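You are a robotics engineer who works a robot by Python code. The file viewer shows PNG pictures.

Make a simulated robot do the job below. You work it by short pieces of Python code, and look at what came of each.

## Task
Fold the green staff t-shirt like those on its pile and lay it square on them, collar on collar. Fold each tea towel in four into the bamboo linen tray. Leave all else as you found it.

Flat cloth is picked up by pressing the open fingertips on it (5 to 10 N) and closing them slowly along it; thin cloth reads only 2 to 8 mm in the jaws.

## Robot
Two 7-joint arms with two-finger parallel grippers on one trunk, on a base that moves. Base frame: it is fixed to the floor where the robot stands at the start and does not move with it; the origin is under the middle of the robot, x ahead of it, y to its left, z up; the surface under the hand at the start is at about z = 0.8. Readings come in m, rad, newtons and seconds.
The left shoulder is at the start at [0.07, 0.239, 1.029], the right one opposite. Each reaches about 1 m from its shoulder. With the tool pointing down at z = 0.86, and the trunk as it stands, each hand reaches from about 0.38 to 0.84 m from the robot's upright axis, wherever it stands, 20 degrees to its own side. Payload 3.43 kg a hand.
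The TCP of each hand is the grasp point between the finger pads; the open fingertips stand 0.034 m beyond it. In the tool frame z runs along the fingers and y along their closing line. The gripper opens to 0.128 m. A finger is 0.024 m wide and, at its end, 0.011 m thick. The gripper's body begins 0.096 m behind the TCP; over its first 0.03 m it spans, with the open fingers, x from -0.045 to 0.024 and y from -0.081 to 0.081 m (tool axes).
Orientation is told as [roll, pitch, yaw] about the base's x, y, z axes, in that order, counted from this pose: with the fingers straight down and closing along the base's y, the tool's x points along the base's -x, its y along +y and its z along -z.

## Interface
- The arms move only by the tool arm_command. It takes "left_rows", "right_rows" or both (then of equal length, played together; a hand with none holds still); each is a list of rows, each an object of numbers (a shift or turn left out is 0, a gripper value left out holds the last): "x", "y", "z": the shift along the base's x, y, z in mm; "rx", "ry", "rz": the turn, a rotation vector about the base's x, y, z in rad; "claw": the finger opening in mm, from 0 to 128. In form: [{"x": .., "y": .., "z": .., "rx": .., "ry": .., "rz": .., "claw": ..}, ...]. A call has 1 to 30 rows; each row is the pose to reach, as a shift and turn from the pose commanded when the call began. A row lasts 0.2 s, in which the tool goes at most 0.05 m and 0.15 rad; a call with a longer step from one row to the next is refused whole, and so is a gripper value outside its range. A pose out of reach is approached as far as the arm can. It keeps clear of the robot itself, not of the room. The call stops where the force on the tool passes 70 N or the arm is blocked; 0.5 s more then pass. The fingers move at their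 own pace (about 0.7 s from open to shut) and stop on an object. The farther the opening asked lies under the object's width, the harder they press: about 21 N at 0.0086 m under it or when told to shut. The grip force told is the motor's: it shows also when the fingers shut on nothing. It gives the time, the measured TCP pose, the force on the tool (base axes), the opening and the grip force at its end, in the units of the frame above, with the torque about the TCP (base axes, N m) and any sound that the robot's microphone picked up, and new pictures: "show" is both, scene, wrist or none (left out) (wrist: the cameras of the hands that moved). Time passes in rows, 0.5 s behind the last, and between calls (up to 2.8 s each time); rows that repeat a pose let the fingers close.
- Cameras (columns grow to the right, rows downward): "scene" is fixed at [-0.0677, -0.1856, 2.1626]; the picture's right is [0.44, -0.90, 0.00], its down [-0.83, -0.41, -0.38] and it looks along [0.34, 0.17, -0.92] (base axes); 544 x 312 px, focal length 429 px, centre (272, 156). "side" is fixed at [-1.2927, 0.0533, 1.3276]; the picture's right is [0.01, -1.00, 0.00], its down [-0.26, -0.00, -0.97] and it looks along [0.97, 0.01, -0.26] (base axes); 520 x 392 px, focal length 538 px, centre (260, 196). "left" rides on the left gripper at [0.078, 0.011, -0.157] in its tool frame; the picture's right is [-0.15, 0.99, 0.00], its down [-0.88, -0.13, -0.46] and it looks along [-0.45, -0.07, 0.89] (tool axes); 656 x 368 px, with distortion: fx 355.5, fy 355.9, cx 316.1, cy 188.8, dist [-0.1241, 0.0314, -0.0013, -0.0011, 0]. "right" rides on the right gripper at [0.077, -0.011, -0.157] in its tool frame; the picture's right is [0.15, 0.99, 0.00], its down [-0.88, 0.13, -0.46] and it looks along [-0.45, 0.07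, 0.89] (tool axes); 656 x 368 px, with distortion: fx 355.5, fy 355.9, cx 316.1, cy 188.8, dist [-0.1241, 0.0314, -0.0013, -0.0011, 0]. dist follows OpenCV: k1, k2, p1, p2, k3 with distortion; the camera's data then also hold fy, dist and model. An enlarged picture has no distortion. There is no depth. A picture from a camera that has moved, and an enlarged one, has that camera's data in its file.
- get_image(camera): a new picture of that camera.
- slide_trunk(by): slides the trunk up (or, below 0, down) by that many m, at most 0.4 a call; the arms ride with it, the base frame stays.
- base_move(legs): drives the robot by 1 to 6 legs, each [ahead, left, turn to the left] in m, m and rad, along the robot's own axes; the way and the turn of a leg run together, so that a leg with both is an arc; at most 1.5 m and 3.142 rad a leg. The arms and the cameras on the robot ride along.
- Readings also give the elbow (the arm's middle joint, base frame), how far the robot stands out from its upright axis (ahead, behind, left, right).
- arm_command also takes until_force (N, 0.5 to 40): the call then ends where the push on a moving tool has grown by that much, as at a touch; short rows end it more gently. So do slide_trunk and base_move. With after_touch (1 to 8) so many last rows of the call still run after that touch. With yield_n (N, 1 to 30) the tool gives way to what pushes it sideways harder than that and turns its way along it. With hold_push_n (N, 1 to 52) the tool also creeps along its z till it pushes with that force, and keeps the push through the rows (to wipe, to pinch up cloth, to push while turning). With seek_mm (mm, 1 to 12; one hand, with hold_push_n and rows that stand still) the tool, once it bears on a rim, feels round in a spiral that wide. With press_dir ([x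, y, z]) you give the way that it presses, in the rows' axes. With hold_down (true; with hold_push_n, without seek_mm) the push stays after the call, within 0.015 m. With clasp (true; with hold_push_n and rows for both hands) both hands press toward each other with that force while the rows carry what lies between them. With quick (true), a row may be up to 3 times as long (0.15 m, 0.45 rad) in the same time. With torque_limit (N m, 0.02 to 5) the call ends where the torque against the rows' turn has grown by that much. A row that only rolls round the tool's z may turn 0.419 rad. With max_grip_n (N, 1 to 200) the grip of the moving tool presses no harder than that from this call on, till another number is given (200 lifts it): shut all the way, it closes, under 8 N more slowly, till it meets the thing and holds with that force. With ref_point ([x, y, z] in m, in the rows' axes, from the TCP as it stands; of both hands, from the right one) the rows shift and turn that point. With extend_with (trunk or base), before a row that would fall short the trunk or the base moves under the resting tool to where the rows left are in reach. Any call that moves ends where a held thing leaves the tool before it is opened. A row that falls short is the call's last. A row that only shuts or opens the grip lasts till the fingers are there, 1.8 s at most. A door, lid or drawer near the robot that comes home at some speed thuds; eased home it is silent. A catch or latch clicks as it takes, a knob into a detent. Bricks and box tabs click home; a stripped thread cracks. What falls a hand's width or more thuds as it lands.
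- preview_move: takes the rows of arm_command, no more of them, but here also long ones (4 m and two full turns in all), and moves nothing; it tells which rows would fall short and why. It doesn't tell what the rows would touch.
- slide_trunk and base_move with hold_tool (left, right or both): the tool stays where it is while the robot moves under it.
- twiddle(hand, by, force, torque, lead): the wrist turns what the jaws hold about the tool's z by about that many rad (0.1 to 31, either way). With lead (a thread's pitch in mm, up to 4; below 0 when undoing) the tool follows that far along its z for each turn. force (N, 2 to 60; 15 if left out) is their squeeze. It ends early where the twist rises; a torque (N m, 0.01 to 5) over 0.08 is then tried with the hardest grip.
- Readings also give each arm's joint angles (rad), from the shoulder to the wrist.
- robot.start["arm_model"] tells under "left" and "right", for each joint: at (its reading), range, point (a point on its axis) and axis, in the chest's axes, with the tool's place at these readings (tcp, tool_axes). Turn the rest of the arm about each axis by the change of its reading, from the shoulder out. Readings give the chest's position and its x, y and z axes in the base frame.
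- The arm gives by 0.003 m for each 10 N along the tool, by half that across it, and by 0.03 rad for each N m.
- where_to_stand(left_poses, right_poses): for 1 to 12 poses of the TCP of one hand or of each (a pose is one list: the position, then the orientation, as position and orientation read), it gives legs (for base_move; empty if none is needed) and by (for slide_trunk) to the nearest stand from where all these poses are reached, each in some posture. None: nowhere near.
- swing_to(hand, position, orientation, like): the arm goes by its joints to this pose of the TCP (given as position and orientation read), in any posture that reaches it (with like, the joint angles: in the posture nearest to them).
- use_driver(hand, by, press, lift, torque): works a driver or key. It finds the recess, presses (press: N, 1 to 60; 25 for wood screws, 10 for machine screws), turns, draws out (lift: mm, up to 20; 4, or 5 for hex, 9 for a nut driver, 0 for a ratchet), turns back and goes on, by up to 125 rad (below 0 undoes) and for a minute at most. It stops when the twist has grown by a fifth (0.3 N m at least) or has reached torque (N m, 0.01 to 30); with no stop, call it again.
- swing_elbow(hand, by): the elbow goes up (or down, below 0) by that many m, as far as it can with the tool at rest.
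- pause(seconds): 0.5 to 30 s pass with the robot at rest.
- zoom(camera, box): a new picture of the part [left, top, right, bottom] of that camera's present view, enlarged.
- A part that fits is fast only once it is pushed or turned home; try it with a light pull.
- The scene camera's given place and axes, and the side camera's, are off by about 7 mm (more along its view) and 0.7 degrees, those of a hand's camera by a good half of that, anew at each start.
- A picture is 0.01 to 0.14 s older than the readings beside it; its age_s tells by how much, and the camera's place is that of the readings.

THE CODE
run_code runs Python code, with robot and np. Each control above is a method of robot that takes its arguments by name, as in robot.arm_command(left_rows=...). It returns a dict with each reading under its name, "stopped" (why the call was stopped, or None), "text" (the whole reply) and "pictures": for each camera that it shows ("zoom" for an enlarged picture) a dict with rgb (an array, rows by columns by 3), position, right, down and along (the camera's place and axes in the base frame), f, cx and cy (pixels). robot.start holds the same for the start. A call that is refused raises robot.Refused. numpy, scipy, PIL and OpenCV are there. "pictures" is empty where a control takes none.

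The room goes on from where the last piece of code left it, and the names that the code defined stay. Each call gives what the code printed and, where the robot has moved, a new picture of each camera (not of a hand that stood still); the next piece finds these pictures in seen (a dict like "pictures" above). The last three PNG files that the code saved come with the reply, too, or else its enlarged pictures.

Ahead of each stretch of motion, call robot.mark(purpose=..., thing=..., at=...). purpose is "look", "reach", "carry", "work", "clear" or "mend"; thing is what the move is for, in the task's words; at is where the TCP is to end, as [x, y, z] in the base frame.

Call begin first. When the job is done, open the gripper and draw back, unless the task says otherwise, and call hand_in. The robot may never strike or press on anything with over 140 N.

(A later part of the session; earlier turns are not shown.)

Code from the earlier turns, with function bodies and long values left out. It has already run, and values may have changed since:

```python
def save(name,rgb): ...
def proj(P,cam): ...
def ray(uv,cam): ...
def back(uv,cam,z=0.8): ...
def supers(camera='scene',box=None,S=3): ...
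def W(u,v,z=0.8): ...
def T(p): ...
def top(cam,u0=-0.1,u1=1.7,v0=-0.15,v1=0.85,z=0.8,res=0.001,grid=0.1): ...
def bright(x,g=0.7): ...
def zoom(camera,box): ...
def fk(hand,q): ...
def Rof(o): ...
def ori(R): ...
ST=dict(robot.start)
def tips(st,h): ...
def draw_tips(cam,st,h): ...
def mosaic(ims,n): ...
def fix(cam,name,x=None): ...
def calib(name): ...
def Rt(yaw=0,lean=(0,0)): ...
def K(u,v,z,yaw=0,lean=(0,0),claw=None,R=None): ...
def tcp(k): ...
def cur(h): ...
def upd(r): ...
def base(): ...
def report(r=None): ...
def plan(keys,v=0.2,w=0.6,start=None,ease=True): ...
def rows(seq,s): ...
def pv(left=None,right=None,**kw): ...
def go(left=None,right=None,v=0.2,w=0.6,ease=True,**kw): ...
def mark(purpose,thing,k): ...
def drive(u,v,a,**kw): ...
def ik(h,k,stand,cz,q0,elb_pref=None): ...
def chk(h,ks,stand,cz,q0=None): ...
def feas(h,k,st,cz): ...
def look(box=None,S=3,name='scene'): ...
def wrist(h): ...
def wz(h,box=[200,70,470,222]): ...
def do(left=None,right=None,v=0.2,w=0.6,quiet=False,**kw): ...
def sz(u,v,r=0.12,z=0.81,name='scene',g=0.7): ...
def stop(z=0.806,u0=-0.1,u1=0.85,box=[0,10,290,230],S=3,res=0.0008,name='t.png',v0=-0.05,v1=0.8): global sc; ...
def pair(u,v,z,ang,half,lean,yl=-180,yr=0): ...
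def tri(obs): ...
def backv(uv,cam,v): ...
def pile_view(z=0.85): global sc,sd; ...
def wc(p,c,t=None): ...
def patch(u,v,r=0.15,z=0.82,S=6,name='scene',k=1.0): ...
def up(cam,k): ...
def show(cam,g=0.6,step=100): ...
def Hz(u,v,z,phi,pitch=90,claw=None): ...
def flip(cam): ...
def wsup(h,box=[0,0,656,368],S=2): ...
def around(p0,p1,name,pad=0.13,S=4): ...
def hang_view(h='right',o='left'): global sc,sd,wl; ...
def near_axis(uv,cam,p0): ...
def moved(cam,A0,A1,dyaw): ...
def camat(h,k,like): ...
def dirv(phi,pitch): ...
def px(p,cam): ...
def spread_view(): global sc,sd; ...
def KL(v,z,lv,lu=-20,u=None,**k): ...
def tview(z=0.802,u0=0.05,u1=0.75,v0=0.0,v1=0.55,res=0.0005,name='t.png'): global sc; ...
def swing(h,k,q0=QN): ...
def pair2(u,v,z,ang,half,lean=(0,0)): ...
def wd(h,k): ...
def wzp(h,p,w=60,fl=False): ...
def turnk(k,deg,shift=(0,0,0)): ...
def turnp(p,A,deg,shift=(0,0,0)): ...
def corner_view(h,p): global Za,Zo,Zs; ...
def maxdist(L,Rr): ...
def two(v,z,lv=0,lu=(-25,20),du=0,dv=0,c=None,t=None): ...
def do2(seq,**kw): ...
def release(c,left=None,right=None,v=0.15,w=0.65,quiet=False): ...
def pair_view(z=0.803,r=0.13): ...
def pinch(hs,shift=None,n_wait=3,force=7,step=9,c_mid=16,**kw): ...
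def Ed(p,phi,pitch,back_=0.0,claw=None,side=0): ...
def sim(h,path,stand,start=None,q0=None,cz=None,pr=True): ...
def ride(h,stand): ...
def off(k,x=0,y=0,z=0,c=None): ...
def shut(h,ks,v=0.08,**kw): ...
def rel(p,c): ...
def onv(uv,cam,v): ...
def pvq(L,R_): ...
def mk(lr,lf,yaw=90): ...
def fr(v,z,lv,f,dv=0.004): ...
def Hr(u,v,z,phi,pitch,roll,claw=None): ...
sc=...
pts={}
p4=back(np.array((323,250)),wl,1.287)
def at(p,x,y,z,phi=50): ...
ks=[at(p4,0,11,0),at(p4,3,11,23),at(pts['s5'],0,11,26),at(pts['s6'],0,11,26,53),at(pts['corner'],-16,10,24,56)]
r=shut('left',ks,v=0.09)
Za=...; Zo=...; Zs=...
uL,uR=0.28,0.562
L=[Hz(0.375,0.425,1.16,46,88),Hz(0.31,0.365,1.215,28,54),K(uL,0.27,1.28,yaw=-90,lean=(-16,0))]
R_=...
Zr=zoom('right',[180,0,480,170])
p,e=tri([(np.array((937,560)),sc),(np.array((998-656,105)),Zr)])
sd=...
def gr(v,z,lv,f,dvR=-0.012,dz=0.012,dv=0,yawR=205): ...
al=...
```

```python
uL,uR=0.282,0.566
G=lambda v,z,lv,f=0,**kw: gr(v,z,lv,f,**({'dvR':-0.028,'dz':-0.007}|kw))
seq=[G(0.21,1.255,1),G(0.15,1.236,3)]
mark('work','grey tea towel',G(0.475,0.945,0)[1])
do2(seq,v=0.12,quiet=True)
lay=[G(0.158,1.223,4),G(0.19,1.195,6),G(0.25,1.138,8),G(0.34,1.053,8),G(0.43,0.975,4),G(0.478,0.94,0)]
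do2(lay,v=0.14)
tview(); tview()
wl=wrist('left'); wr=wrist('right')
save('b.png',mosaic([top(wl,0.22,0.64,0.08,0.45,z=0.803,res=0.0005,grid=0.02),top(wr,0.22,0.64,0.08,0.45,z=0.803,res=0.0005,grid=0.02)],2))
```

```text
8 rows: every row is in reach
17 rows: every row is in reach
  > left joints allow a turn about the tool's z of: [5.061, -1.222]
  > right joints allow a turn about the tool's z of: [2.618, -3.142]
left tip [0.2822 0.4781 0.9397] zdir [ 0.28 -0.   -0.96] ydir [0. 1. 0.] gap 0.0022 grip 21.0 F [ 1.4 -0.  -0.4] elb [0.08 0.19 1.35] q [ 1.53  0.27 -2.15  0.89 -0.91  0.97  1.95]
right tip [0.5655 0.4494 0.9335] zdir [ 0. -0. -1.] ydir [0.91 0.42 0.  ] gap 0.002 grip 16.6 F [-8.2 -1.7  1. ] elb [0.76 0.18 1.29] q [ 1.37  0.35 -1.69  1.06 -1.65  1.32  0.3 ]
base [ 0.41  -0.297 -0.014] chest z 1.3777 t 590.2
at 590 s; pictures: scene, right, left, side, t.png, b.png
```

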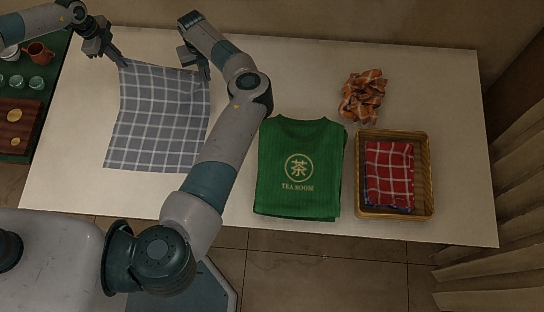

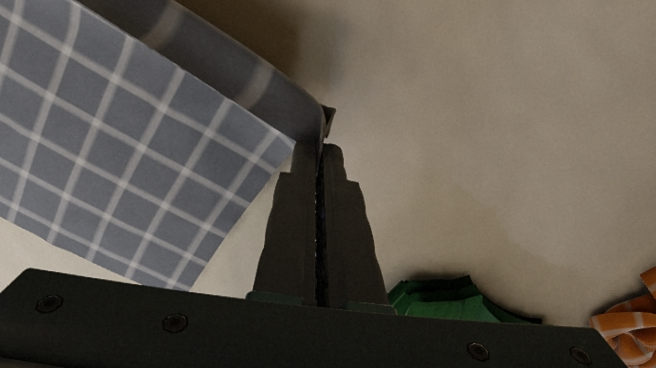

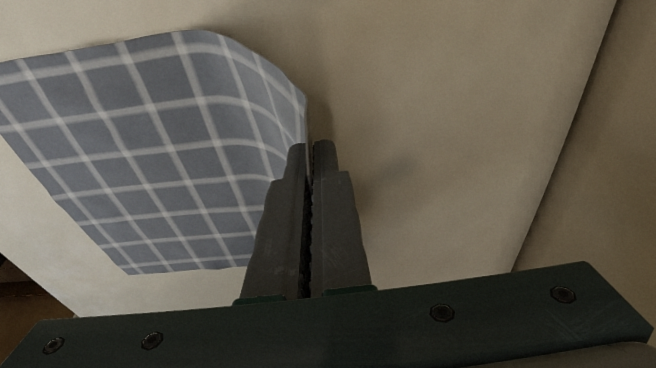

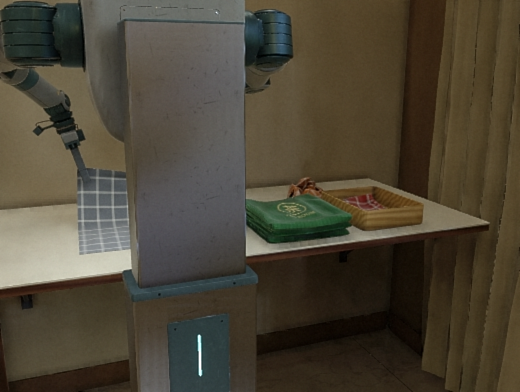

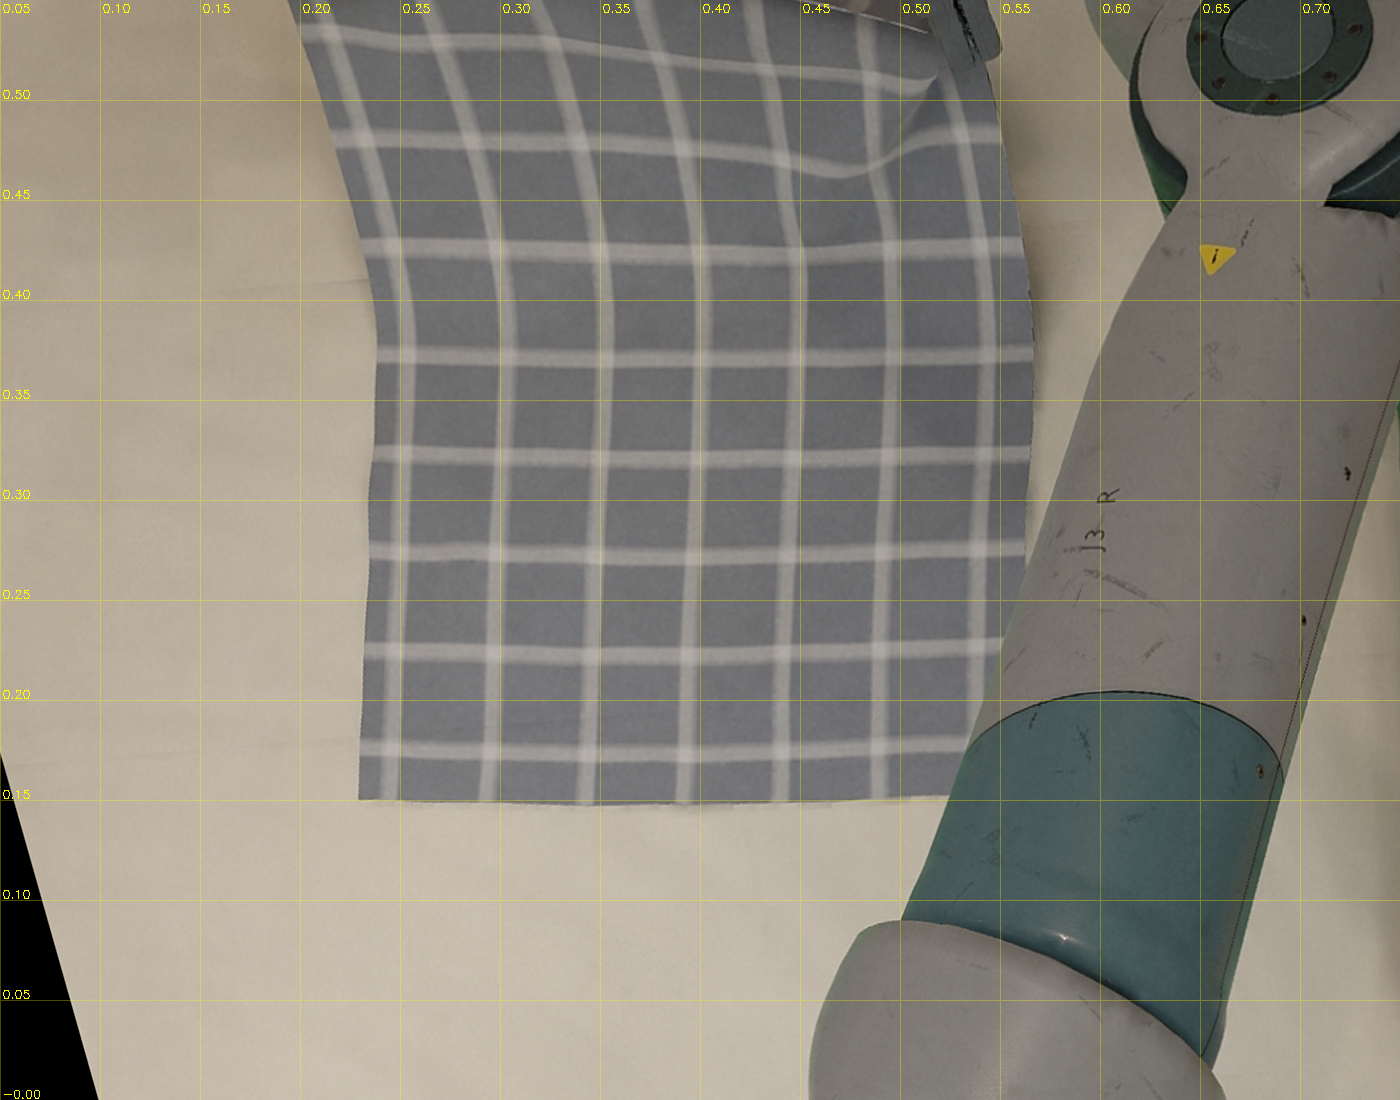

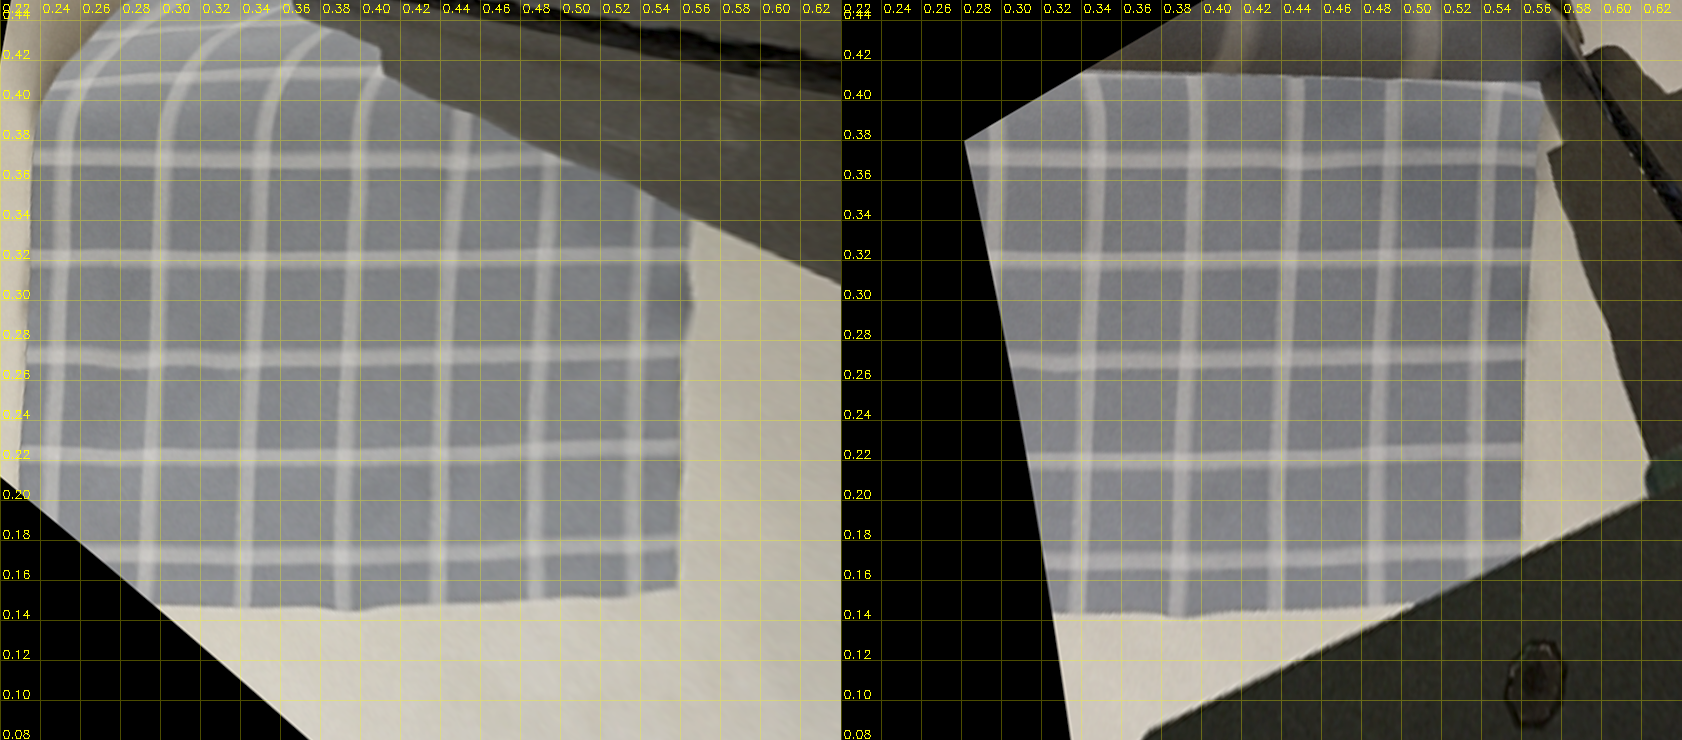

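```python
def G2(v,z,lv,f,s):
    return (K(0.282-0.015*s,v,z,yaw=-90,lean=(-16-12*f,lv)),K(0.564-0.019*s,v-0.028-0.012*s,z-0.007,yaw=205+8*s,lean=(0,lv*0.2)))
fb=[G2(0.435,0.95,-7,.3,.2),G2(0.362,0.96,-17,.6,.45),G2(0.285,0.921,-27,.9,.75),G2(0.229,0.856,-34,1,.95),G2(0.203,0.822,-34,1,1)]
mark('work','grey tea towel',fb[-1][1])
do2(fb,v=0.14)
tview(); tview()
```

```text
14 rows: every row is in reach
  > left joints allow a turn about the tool's z of: [5.76, -1.571]
  > right joints allow a turn about the tool's z of: [2.793, -4.538]
left tip [0.2664 0.2026 0.8226] zdir [ 0.44  0.53 -0.72] ydir [-0.14  0.83  0.53] gap 0.0022 grip 20.8 F [-1.2 -0.2 -0.5] elb [-0.13 -0.13  1.08] q [ 0.26  0.82 -1.02  2.06 -2.87  0.76  2.78]
right tip [0.5457 0.1646 0.8146] zdir [-0.    0.11 -0.99] ydir [0.84 0.54 0.06] gap 0.002 grip 17.0 F [-7.2 -1.4  1.1] elb [0.86 0.11 1.21] q [ 1.14  0.59 -1.92  2.01 -2.3   1.24  1.06]
base [ 0.41  -0.297 -0.014] chest z 1.3777 t 594.5
at 594 s; pictures: scene, right, left, side, t.png
```

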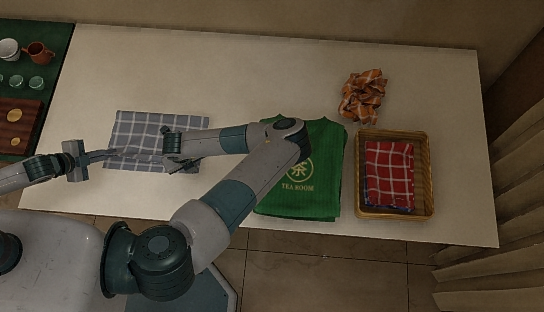

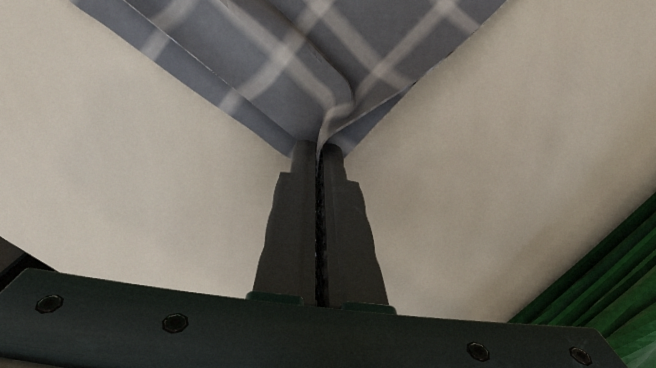

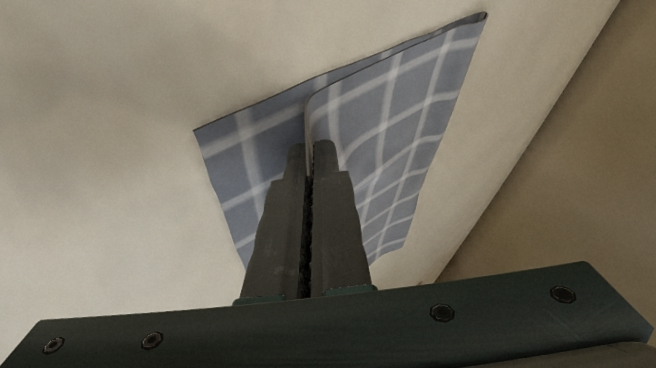

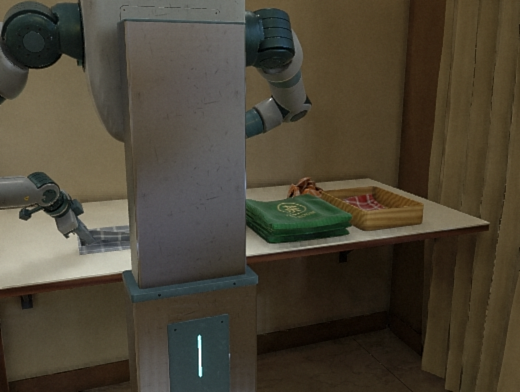

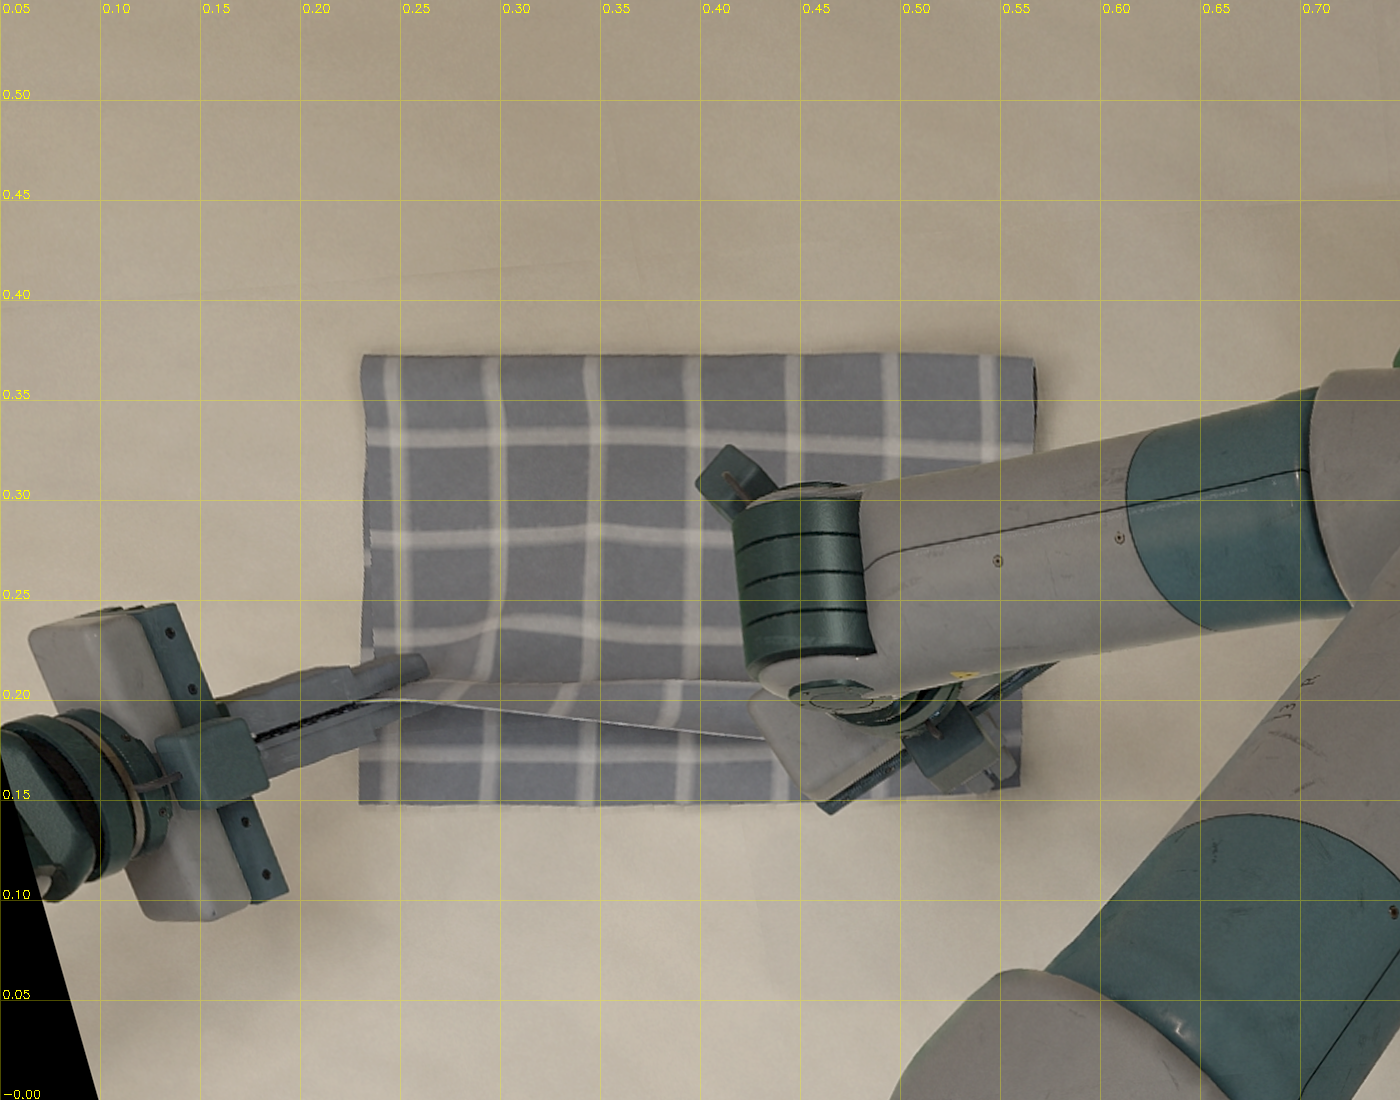

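```python
wr=wsup('right',[60,0,520,190],S=3)
save('a.png',top(wr,0.40,0.60,0.12,0.27,z=0.806,res=0.0002,grid=0.01))
s_=patch(0.33,0.19,r=0.12,z=0.81,S=6); save('b.png',show(up(s_,2)))
```

```text
at 594 s; pictures: a.png, b.png
```

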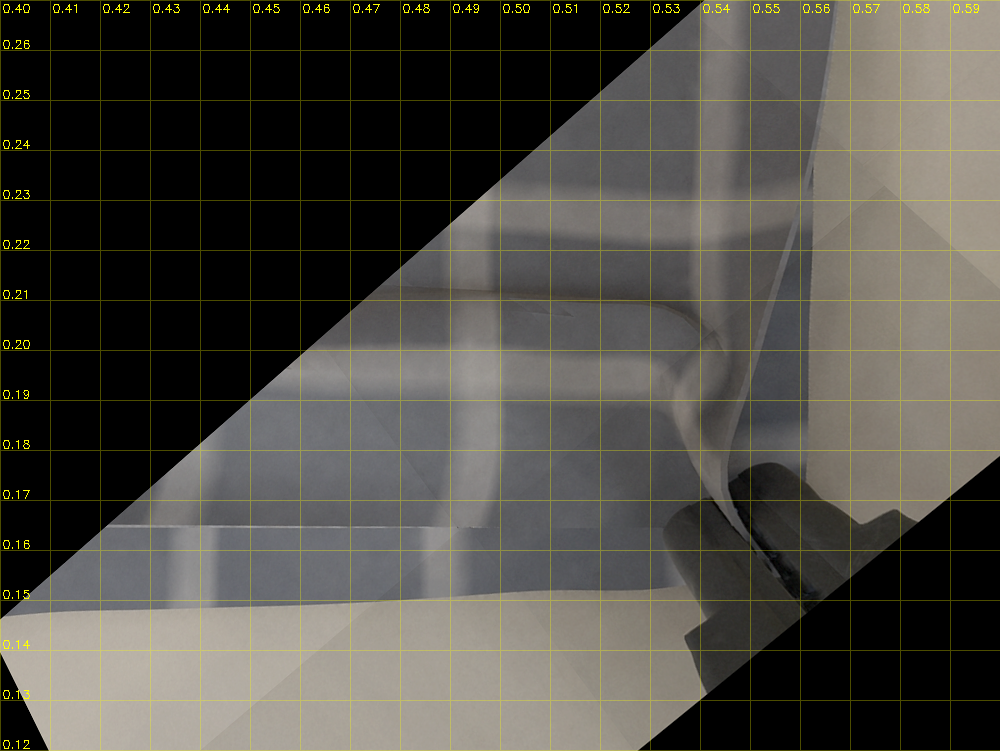

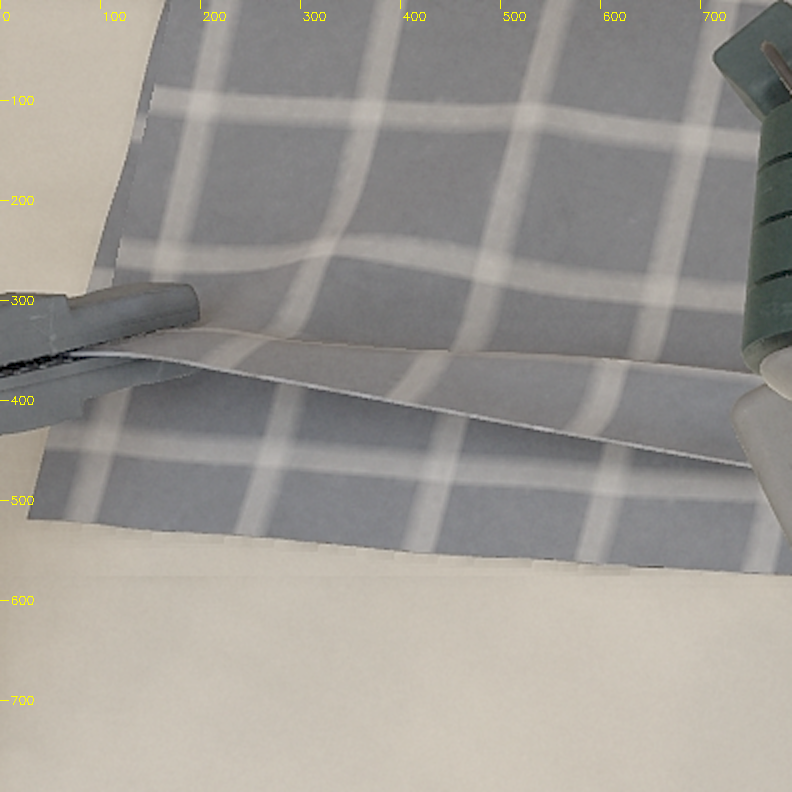

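```python
fb=[G2(0.25,0.885,-29,1,.9),G2(0.36,0.95,-17,.6,.5),G2(0.45,0.945,-5,.3,.2),G2(0.495,0.912,0,.2,.1),G2(0.44,0.932,-7,.3,.2),G2(0.37,0.935,-17,.6,.45),G2(0.30,0.90,-27,.9,.75),G2(0.24,0.85,-34,1,.95),G2(0.205,0.822,-34,1,1)]
mark('mend','grey tea towel',fb[-1][1])
do2(fb,v=0.16)
tview(); tview()
wr=wsup('right',[60,0,520,190],S=3)
save('a.png',top(wr,0.40,0.60,0.12,0.27,z=0.806,res=0.0002,grid=0.01))
```

```text
24 rows: every row is in reach
  > left joints allow a turn about the tool's z of: [5.76, -1.571]
  > right joints allow a turn about the tool's z of: [2.793, -4.538]
left tip [0.2674 0.2046 0.8222] zdir [ 0.45  0.54 -0.72] ydir [-0.14  0.83  0.54] gap 0.0022 grip 21.1 F [-1.8 -0.2 -0.6] elb [-0.09 -0.19  1.03] q [ 0.04  0.68 -0.68  2.05 -2.72  0.84  2.42]
right tip [0.5457 0.1644 0.8154] zdir [ 0.    0.12 -0.99] ydir [0.84 0.54 0.07] gap 0.002 grip 16.7 F [-6.1 -1.8  1.2] elb [0.86 0.11 1.21] q [ 1.14  0.59 -1.92  2.02 -2.31  1.24  1.07]
base [ 0.41  -0.297 -0.014] chest z 1.3777 t 600.0
at 600 s; pictures: scene, side, t.png, a.png
```

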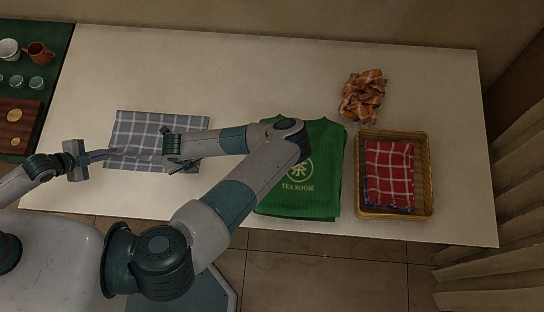

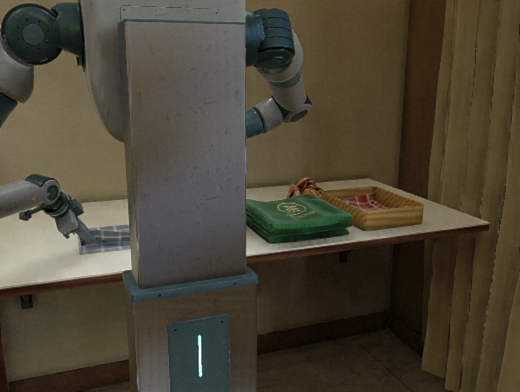

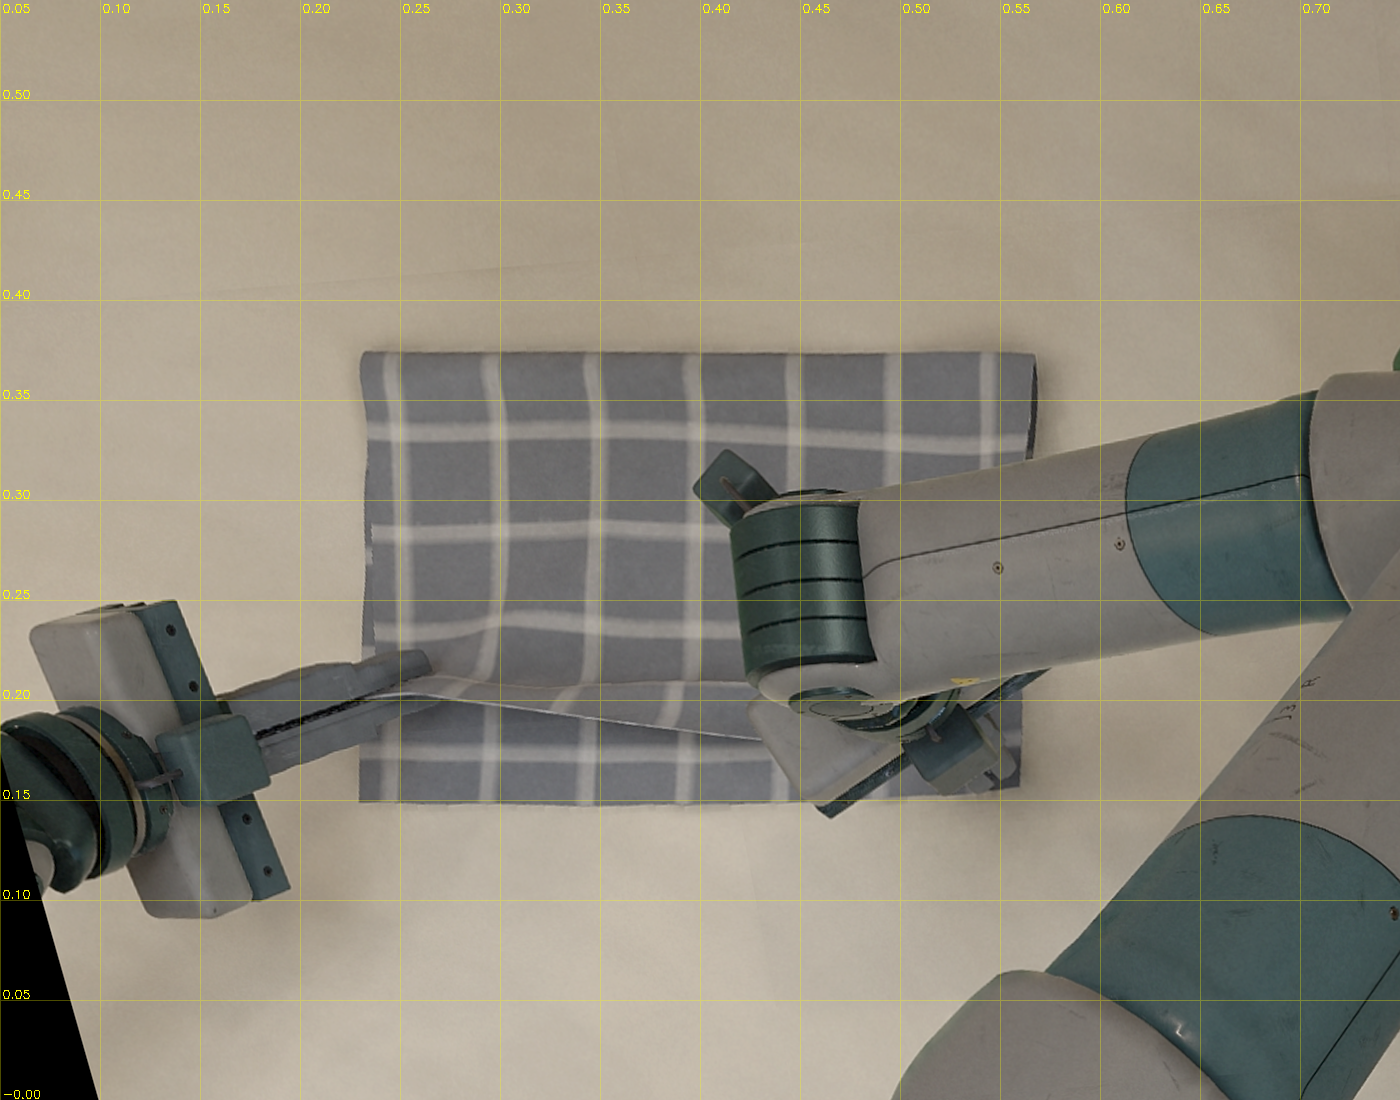

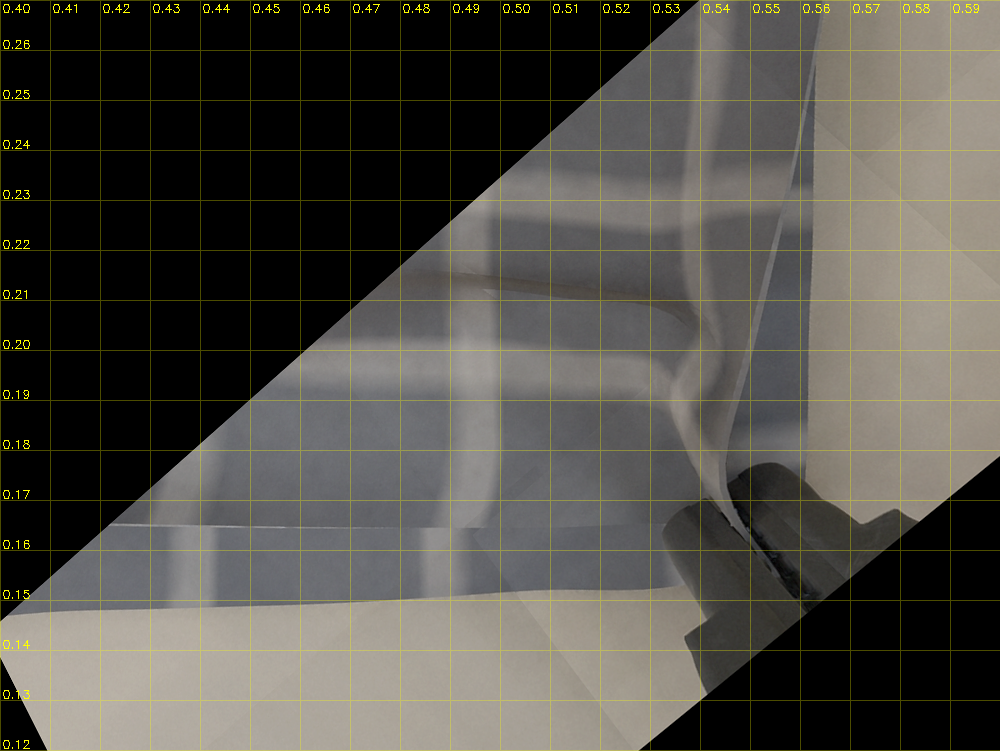

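```python
fb=[G2(0.26,0.885,-29,1,.9),G2(0.37,0.945,-17,.6,.5),G2(0.48,0.92,-3,.3,.2),G2(0.44,0.932,-7,.3,.25),G2(0.375,0.932,-17,.6,.45),G2(0.308,0.897,-27,.9,.75),G2(0.25,0.85,-34,1,.95),G2(0.216,0.822,-34,1,1)]
mark('mend','grey tea towel',fb[-1][1])
do2(fb,v=0.17)
tview(); tview()
```

```text
21 rows: every row is in reach
  > left joints allow a turn about the tool's z of: [5.76, -1.571]
  > right joints allow a turn about the tool's z of: [2.793, -4.363]
left tip [0.2667 0.2159 0.8216] zdir [ 0.44  0.54 -0.72] ydir [-0.14  0.83  0.54] gap 0.0022 grip 20.5 F [-2.2 -0.2 -0.5] elb [-0.08 -0.18  1.03] q [ 0.06  0.67 -0.68  2.03 -2.7   0.84  2.41]
right tip [0.5448 0.1757 0.8146] zdir [ 0.    0.11 -0.99] ydir [0.84 0.54 0.06] gap 0.002 grip 16.8 F [-6.2 -1.4  0.8] elb [0.85 0.12 1.22] q [ 1.16  0.58 -1.93  1.98 -2.28  1.22  1.04]
base [ 0.41  -0.297 -0.014] chest z 1.3782 t 604.7
at 605 s; pictures: scene, right, left, side, t.png
```

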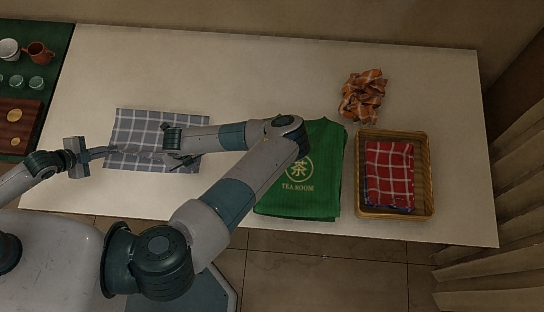

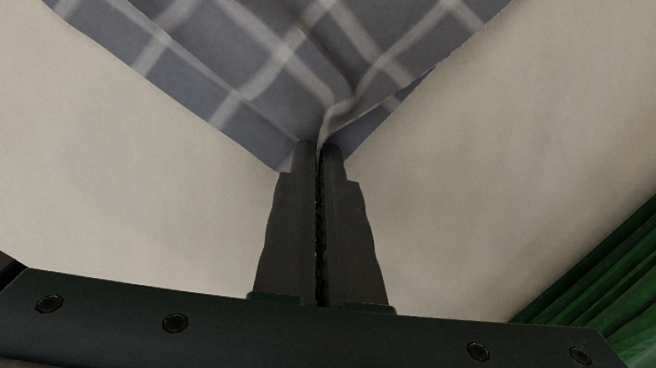

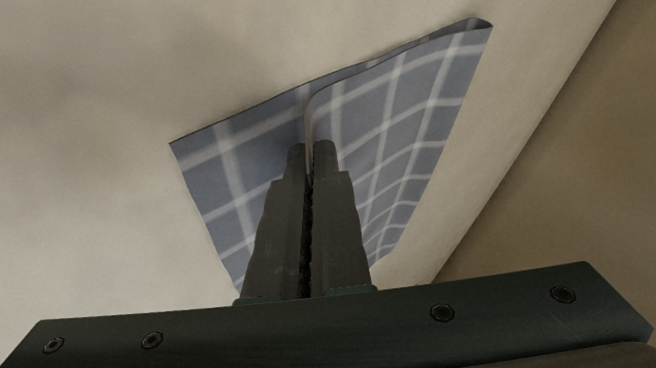

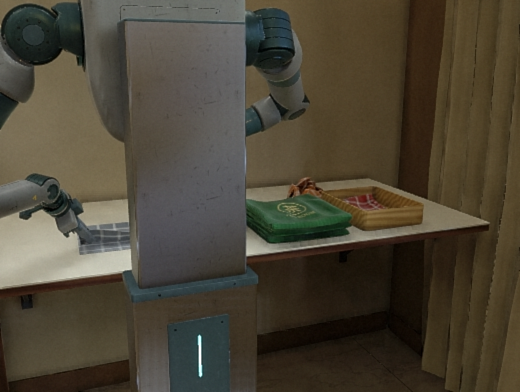

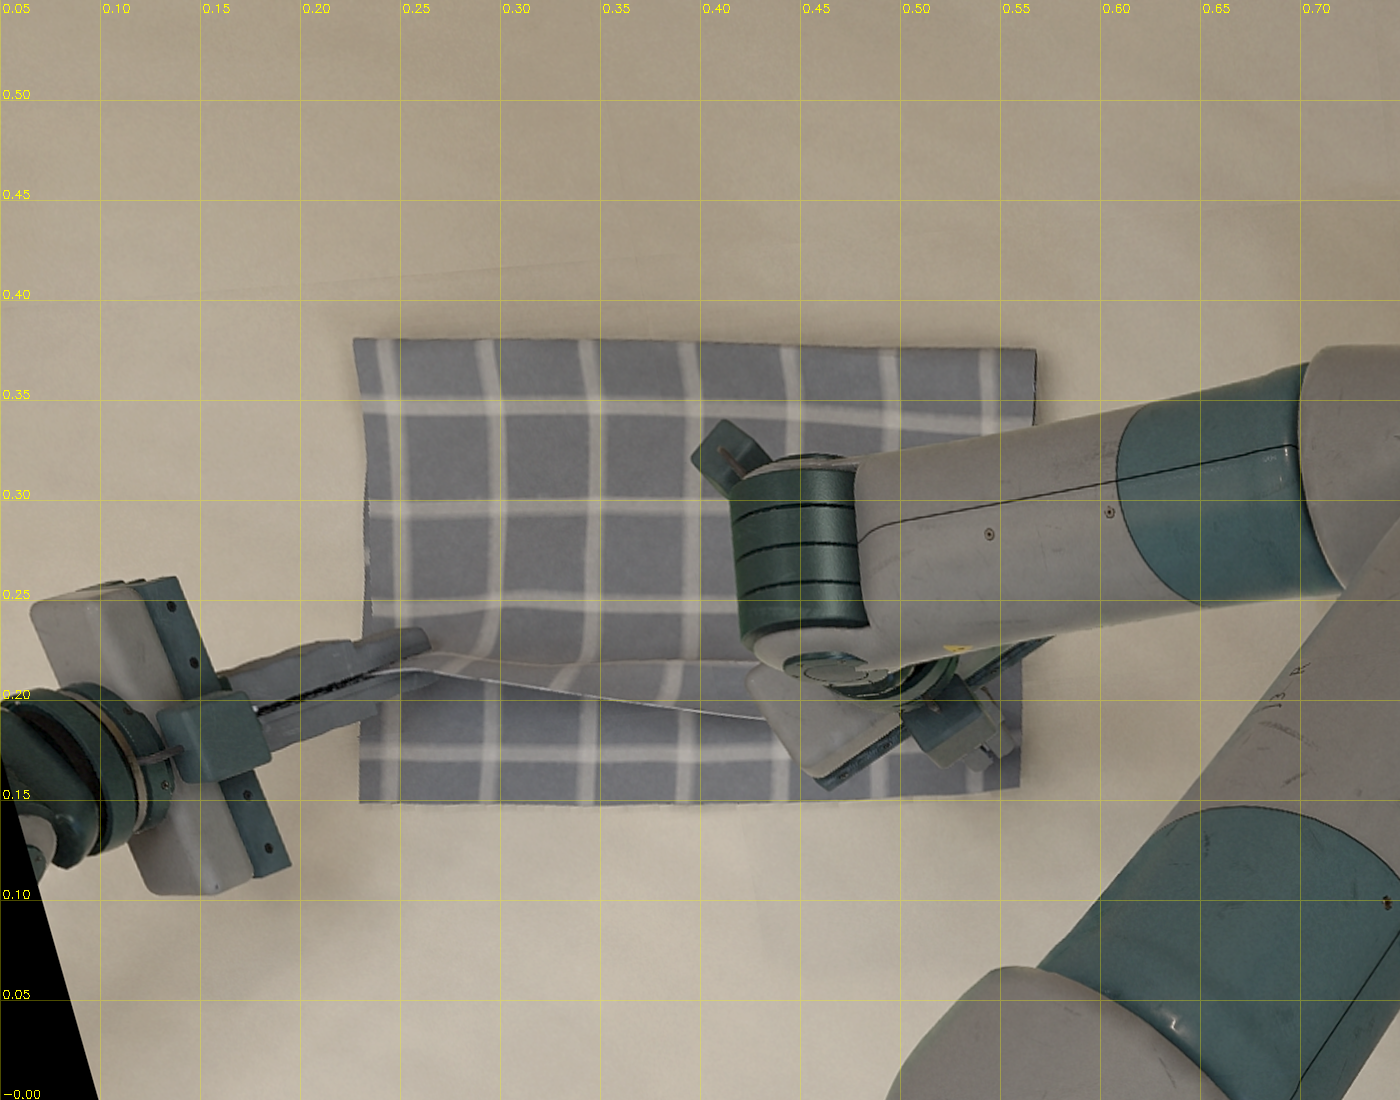

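```python
def pair3(u,v,z,half,lean=(0,0),du=0): return K(u-du,v-half,z,yaw=-180,lean=lean),K(u+du,v+half,z,yaw=180,lean=lean)
L=[K(0.264,0.185,0.828,yaw=-90,lean=(-28,-32)),K(0.26,0.16,0.865,yaw=-98,lean=(-26,-26),claw=24),K(0.325,0.148,0.89,yaw=-140,lean=(-12,-10),claw=55),K(0.394,0.151,0.85,yaw=-180,claw=72)]
R_=[K(0.547,0.170,0.835,yaw=213,lean=(0,-6),claw=24),K(0.545,0.18,0.875,yaw=210,lean=(0,-5),claw=30),K(0.48,0.29,0.90,yaw=195,lean=(0,-2),claw=55),K(0.399,0.365,0.85,yaw=180,claw=72)]
sim('left',L,base()); sim('right',R_,base())
mark('reach','grey tea towel',K(0.399,0.365,0.805))
release(16,L,R_,v=0.18,w=0.68)
pair_view(); pair_view(); tview(u0=0.18,u1=0.62,v0=0.08,v1=0.45)
```

```text
(np.float64(0.4095488907270283), np.float64(-0.29702238603219905), np.float64(-0.01442797351621964)) n 17 err 0.000 dq 0.12 |q6|min 0.85 elbow u -0.12..0.07 zmin 1.04 end [ 0.78  0.32 -1.33  1.87 -2.3   1.72  1.4 ]
(np.float64(0.4095488907270283), np.float64(-0.29702238603219905), np.float64(-0.01442797351621964)) n 9 err 0.000 dq 0.18 |q6|min 1.24 elbow u 0.66..0.86 zmin 1.23 end [ 1.22  0.08 -1.69  1.05 -1.81  1.27  1.02]
15 rows: every row is in reach
  > left joints allow a turn about the tool's z of: [5.061, -1.92]
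  > right joints allow a turn about the tool's z of: [1.92, -4.014]
left tip [0.3938 0.1509 0.85  ] zdir [-0. -0. -1.] ydir [ 1. -0. -0.] gap 0.0709 grip 0.1 F [-0.9  0.8 -0.2] elb [0.07 0.08 1.09] q [ 0.78  0.31 -1.34  1.9  -2.3   1.74  1.42]
right tip [0.3991 0.3651 0.8499] zdir [ 0.  0. -1.] ydir [ 1. -0.  0.] gap 0.0718 grip 0.1 F [-4.9 -1.6  1. ] elb [0.66 0.18 1.23] q [ 1.22  0.12 -1.69  1.13 -1.84  1.28  1.08]
base [ 0.41  -0.297 -0.014] chest z 1.3773 t 608.5
at 608 s; pictures: scene, right, left, side, a.png, t.png
```

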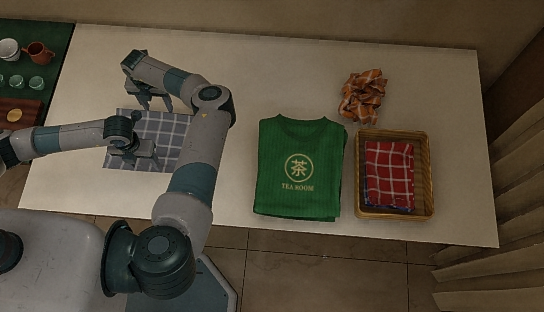

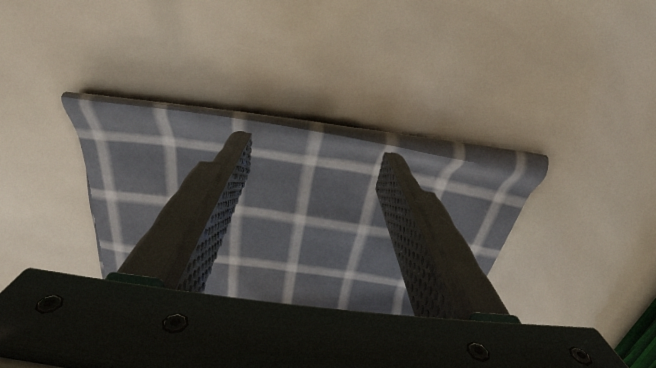

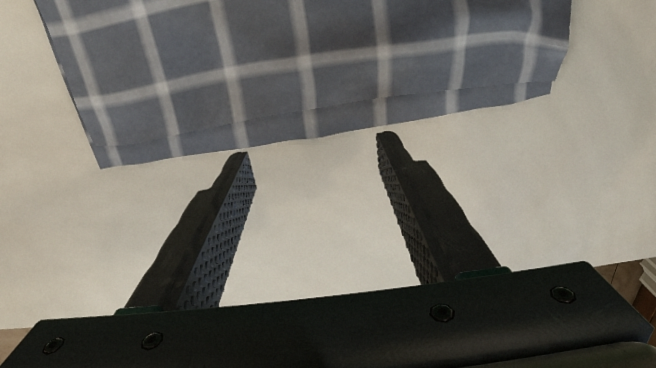

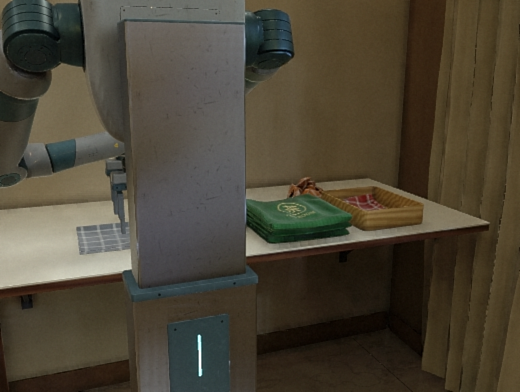

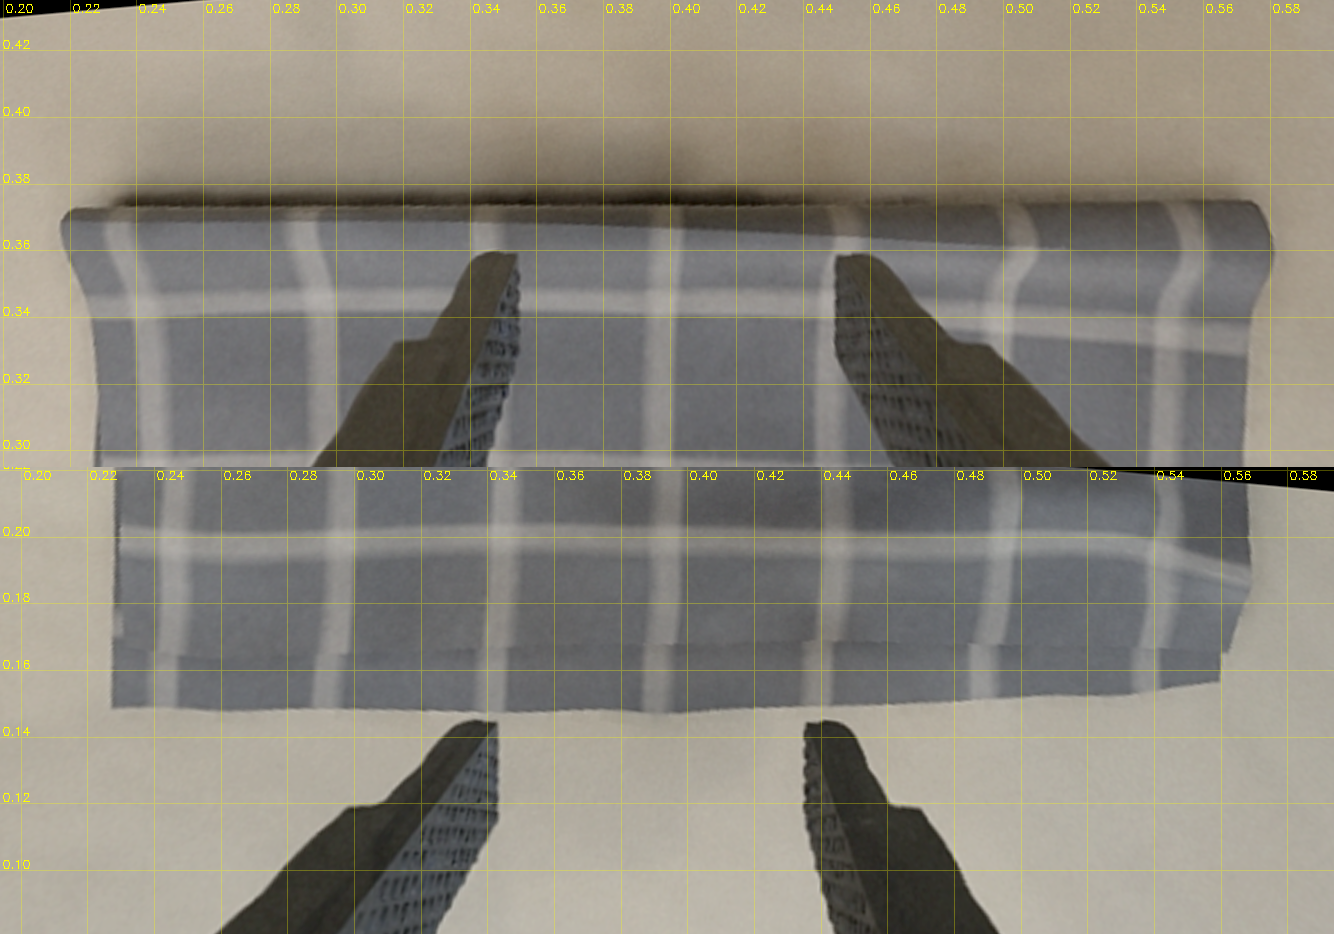

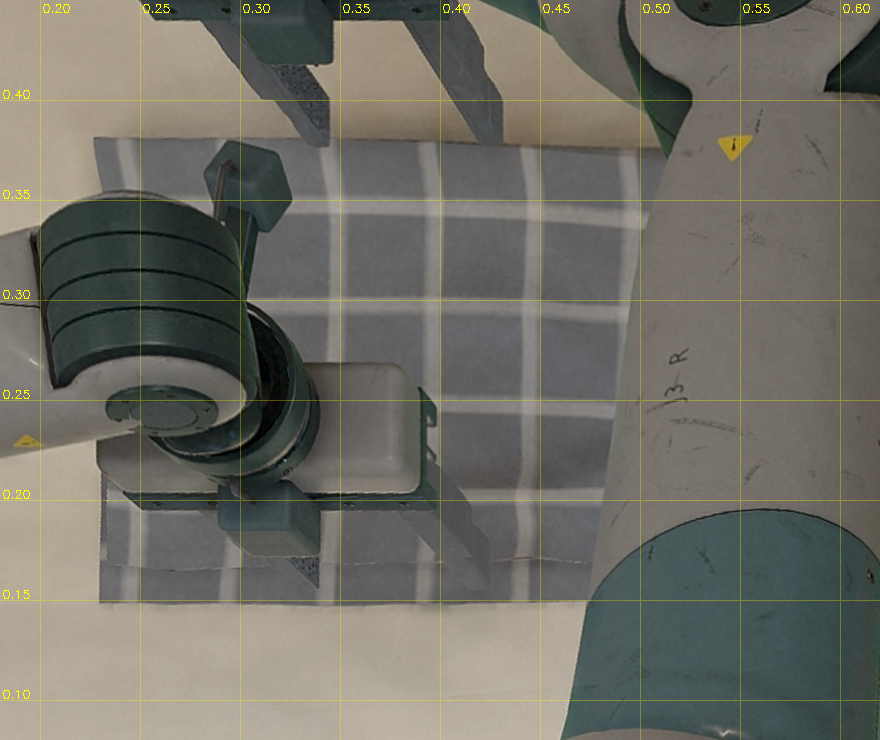

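```python
vN,vF=0.153,0.361; um=0.397
mark('work','grey tea towel',K(um,vF+0.03,1.05,yaw=180))
do([K(0.394,vN,0.806,yaw=-180)],[K(0.400,vF,0.808,yaw=180)],v=0.1,quiet=True)
r=pinch(['left','right'],force=7); report(r)
Hh=(vF-vN)/2-0.001; vc=(vF+vN)/2
g_=(ST['left_finger_gap'],ST['right_finger_gap'])
if min(g_)>0.0025 and max(g_)<0.008:
    do2([pair3(um,vc,0.87,Hh,du=0.003),pair3(um+0.002,vc+0.005,0.96,Hh,du=0.002),pair3(um+0.008,vc+0.03,1.05,Hh)],v=0.13)
for i in range(2):
    save('a.png',mosaic([wz('left',[170,30,470,200]),wz('right',[170,30,470,200])],2)); s_=patch(um,vc+0.03,r=0.2,z=0.98,S=5); save('b.png',show(s_))
```

```text
4 rows: every row is in reach
  > left joints allow a turn about the tool's z of: [4.887, -2.094]
  > right joints allow a turn about the tool's z of: [2.094, -4.014]
left tip [0.3946 0.1538 0.8014] zdir [ 0.01  0.   -1.  ] ydir [ 1.   -0.    0.01] gap 0.0028 grip 20.3 F [-0.7  2.   5.6] elb [0.07 0.06 1.07] q [ 0.74  0.31 -1.37  1.8  -2.37  1.63  1.37]
right tip [0.3988 0.3609 0.8024] zdir [-0.  0. -1.] ydir [1.   0.01 0.  ] gap 0.0067 grip 2.2 F [-5.4 -2.2  8. ] elb [0.65 0.17 1.2 ] q [ 1.15  0.08 -1.71  1.02 -1.86  1.22  1.01]
base [ 0.41  -0.297 -0.014] chest z 1.3773 t 619.1
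11 rows: every row is in reach
  > left joints allow a turn about the tool's z of: [4.712, -1.396]
  > right joints allow a turn about the tool's z of: [1.92, -4.014]
left tip [0.4048 0.1839 1.0475] zdir [-0.   -0.01 -1.  ] ydir [ 1.    0.01 -0.  ] gap 0.0028 grip 20.3 F [-1.2  0.9 -0.5] elb [0.07 0.18 1.28] q [ 1.34  0.3  -1.46  2.   -1.76  1.7   1.68]
right tip [0.4062 0.3909 1.0455] zdir [-0. -0. -1.] ydir [ 1. -0.  0.] gap 0.0037 grip 21.1 F [-5.4 -1.8  1.1] elb [0.69 0.2  1.34] q [ 1.47  0.18 -1.57  1.26 -1.66  1.53  1.09]
base [ 0.41  -0.297 -0.014] chest z 1.3767 t 622.5
at 623 s; pictures: scene, right, left, side, a.png, b.png
```

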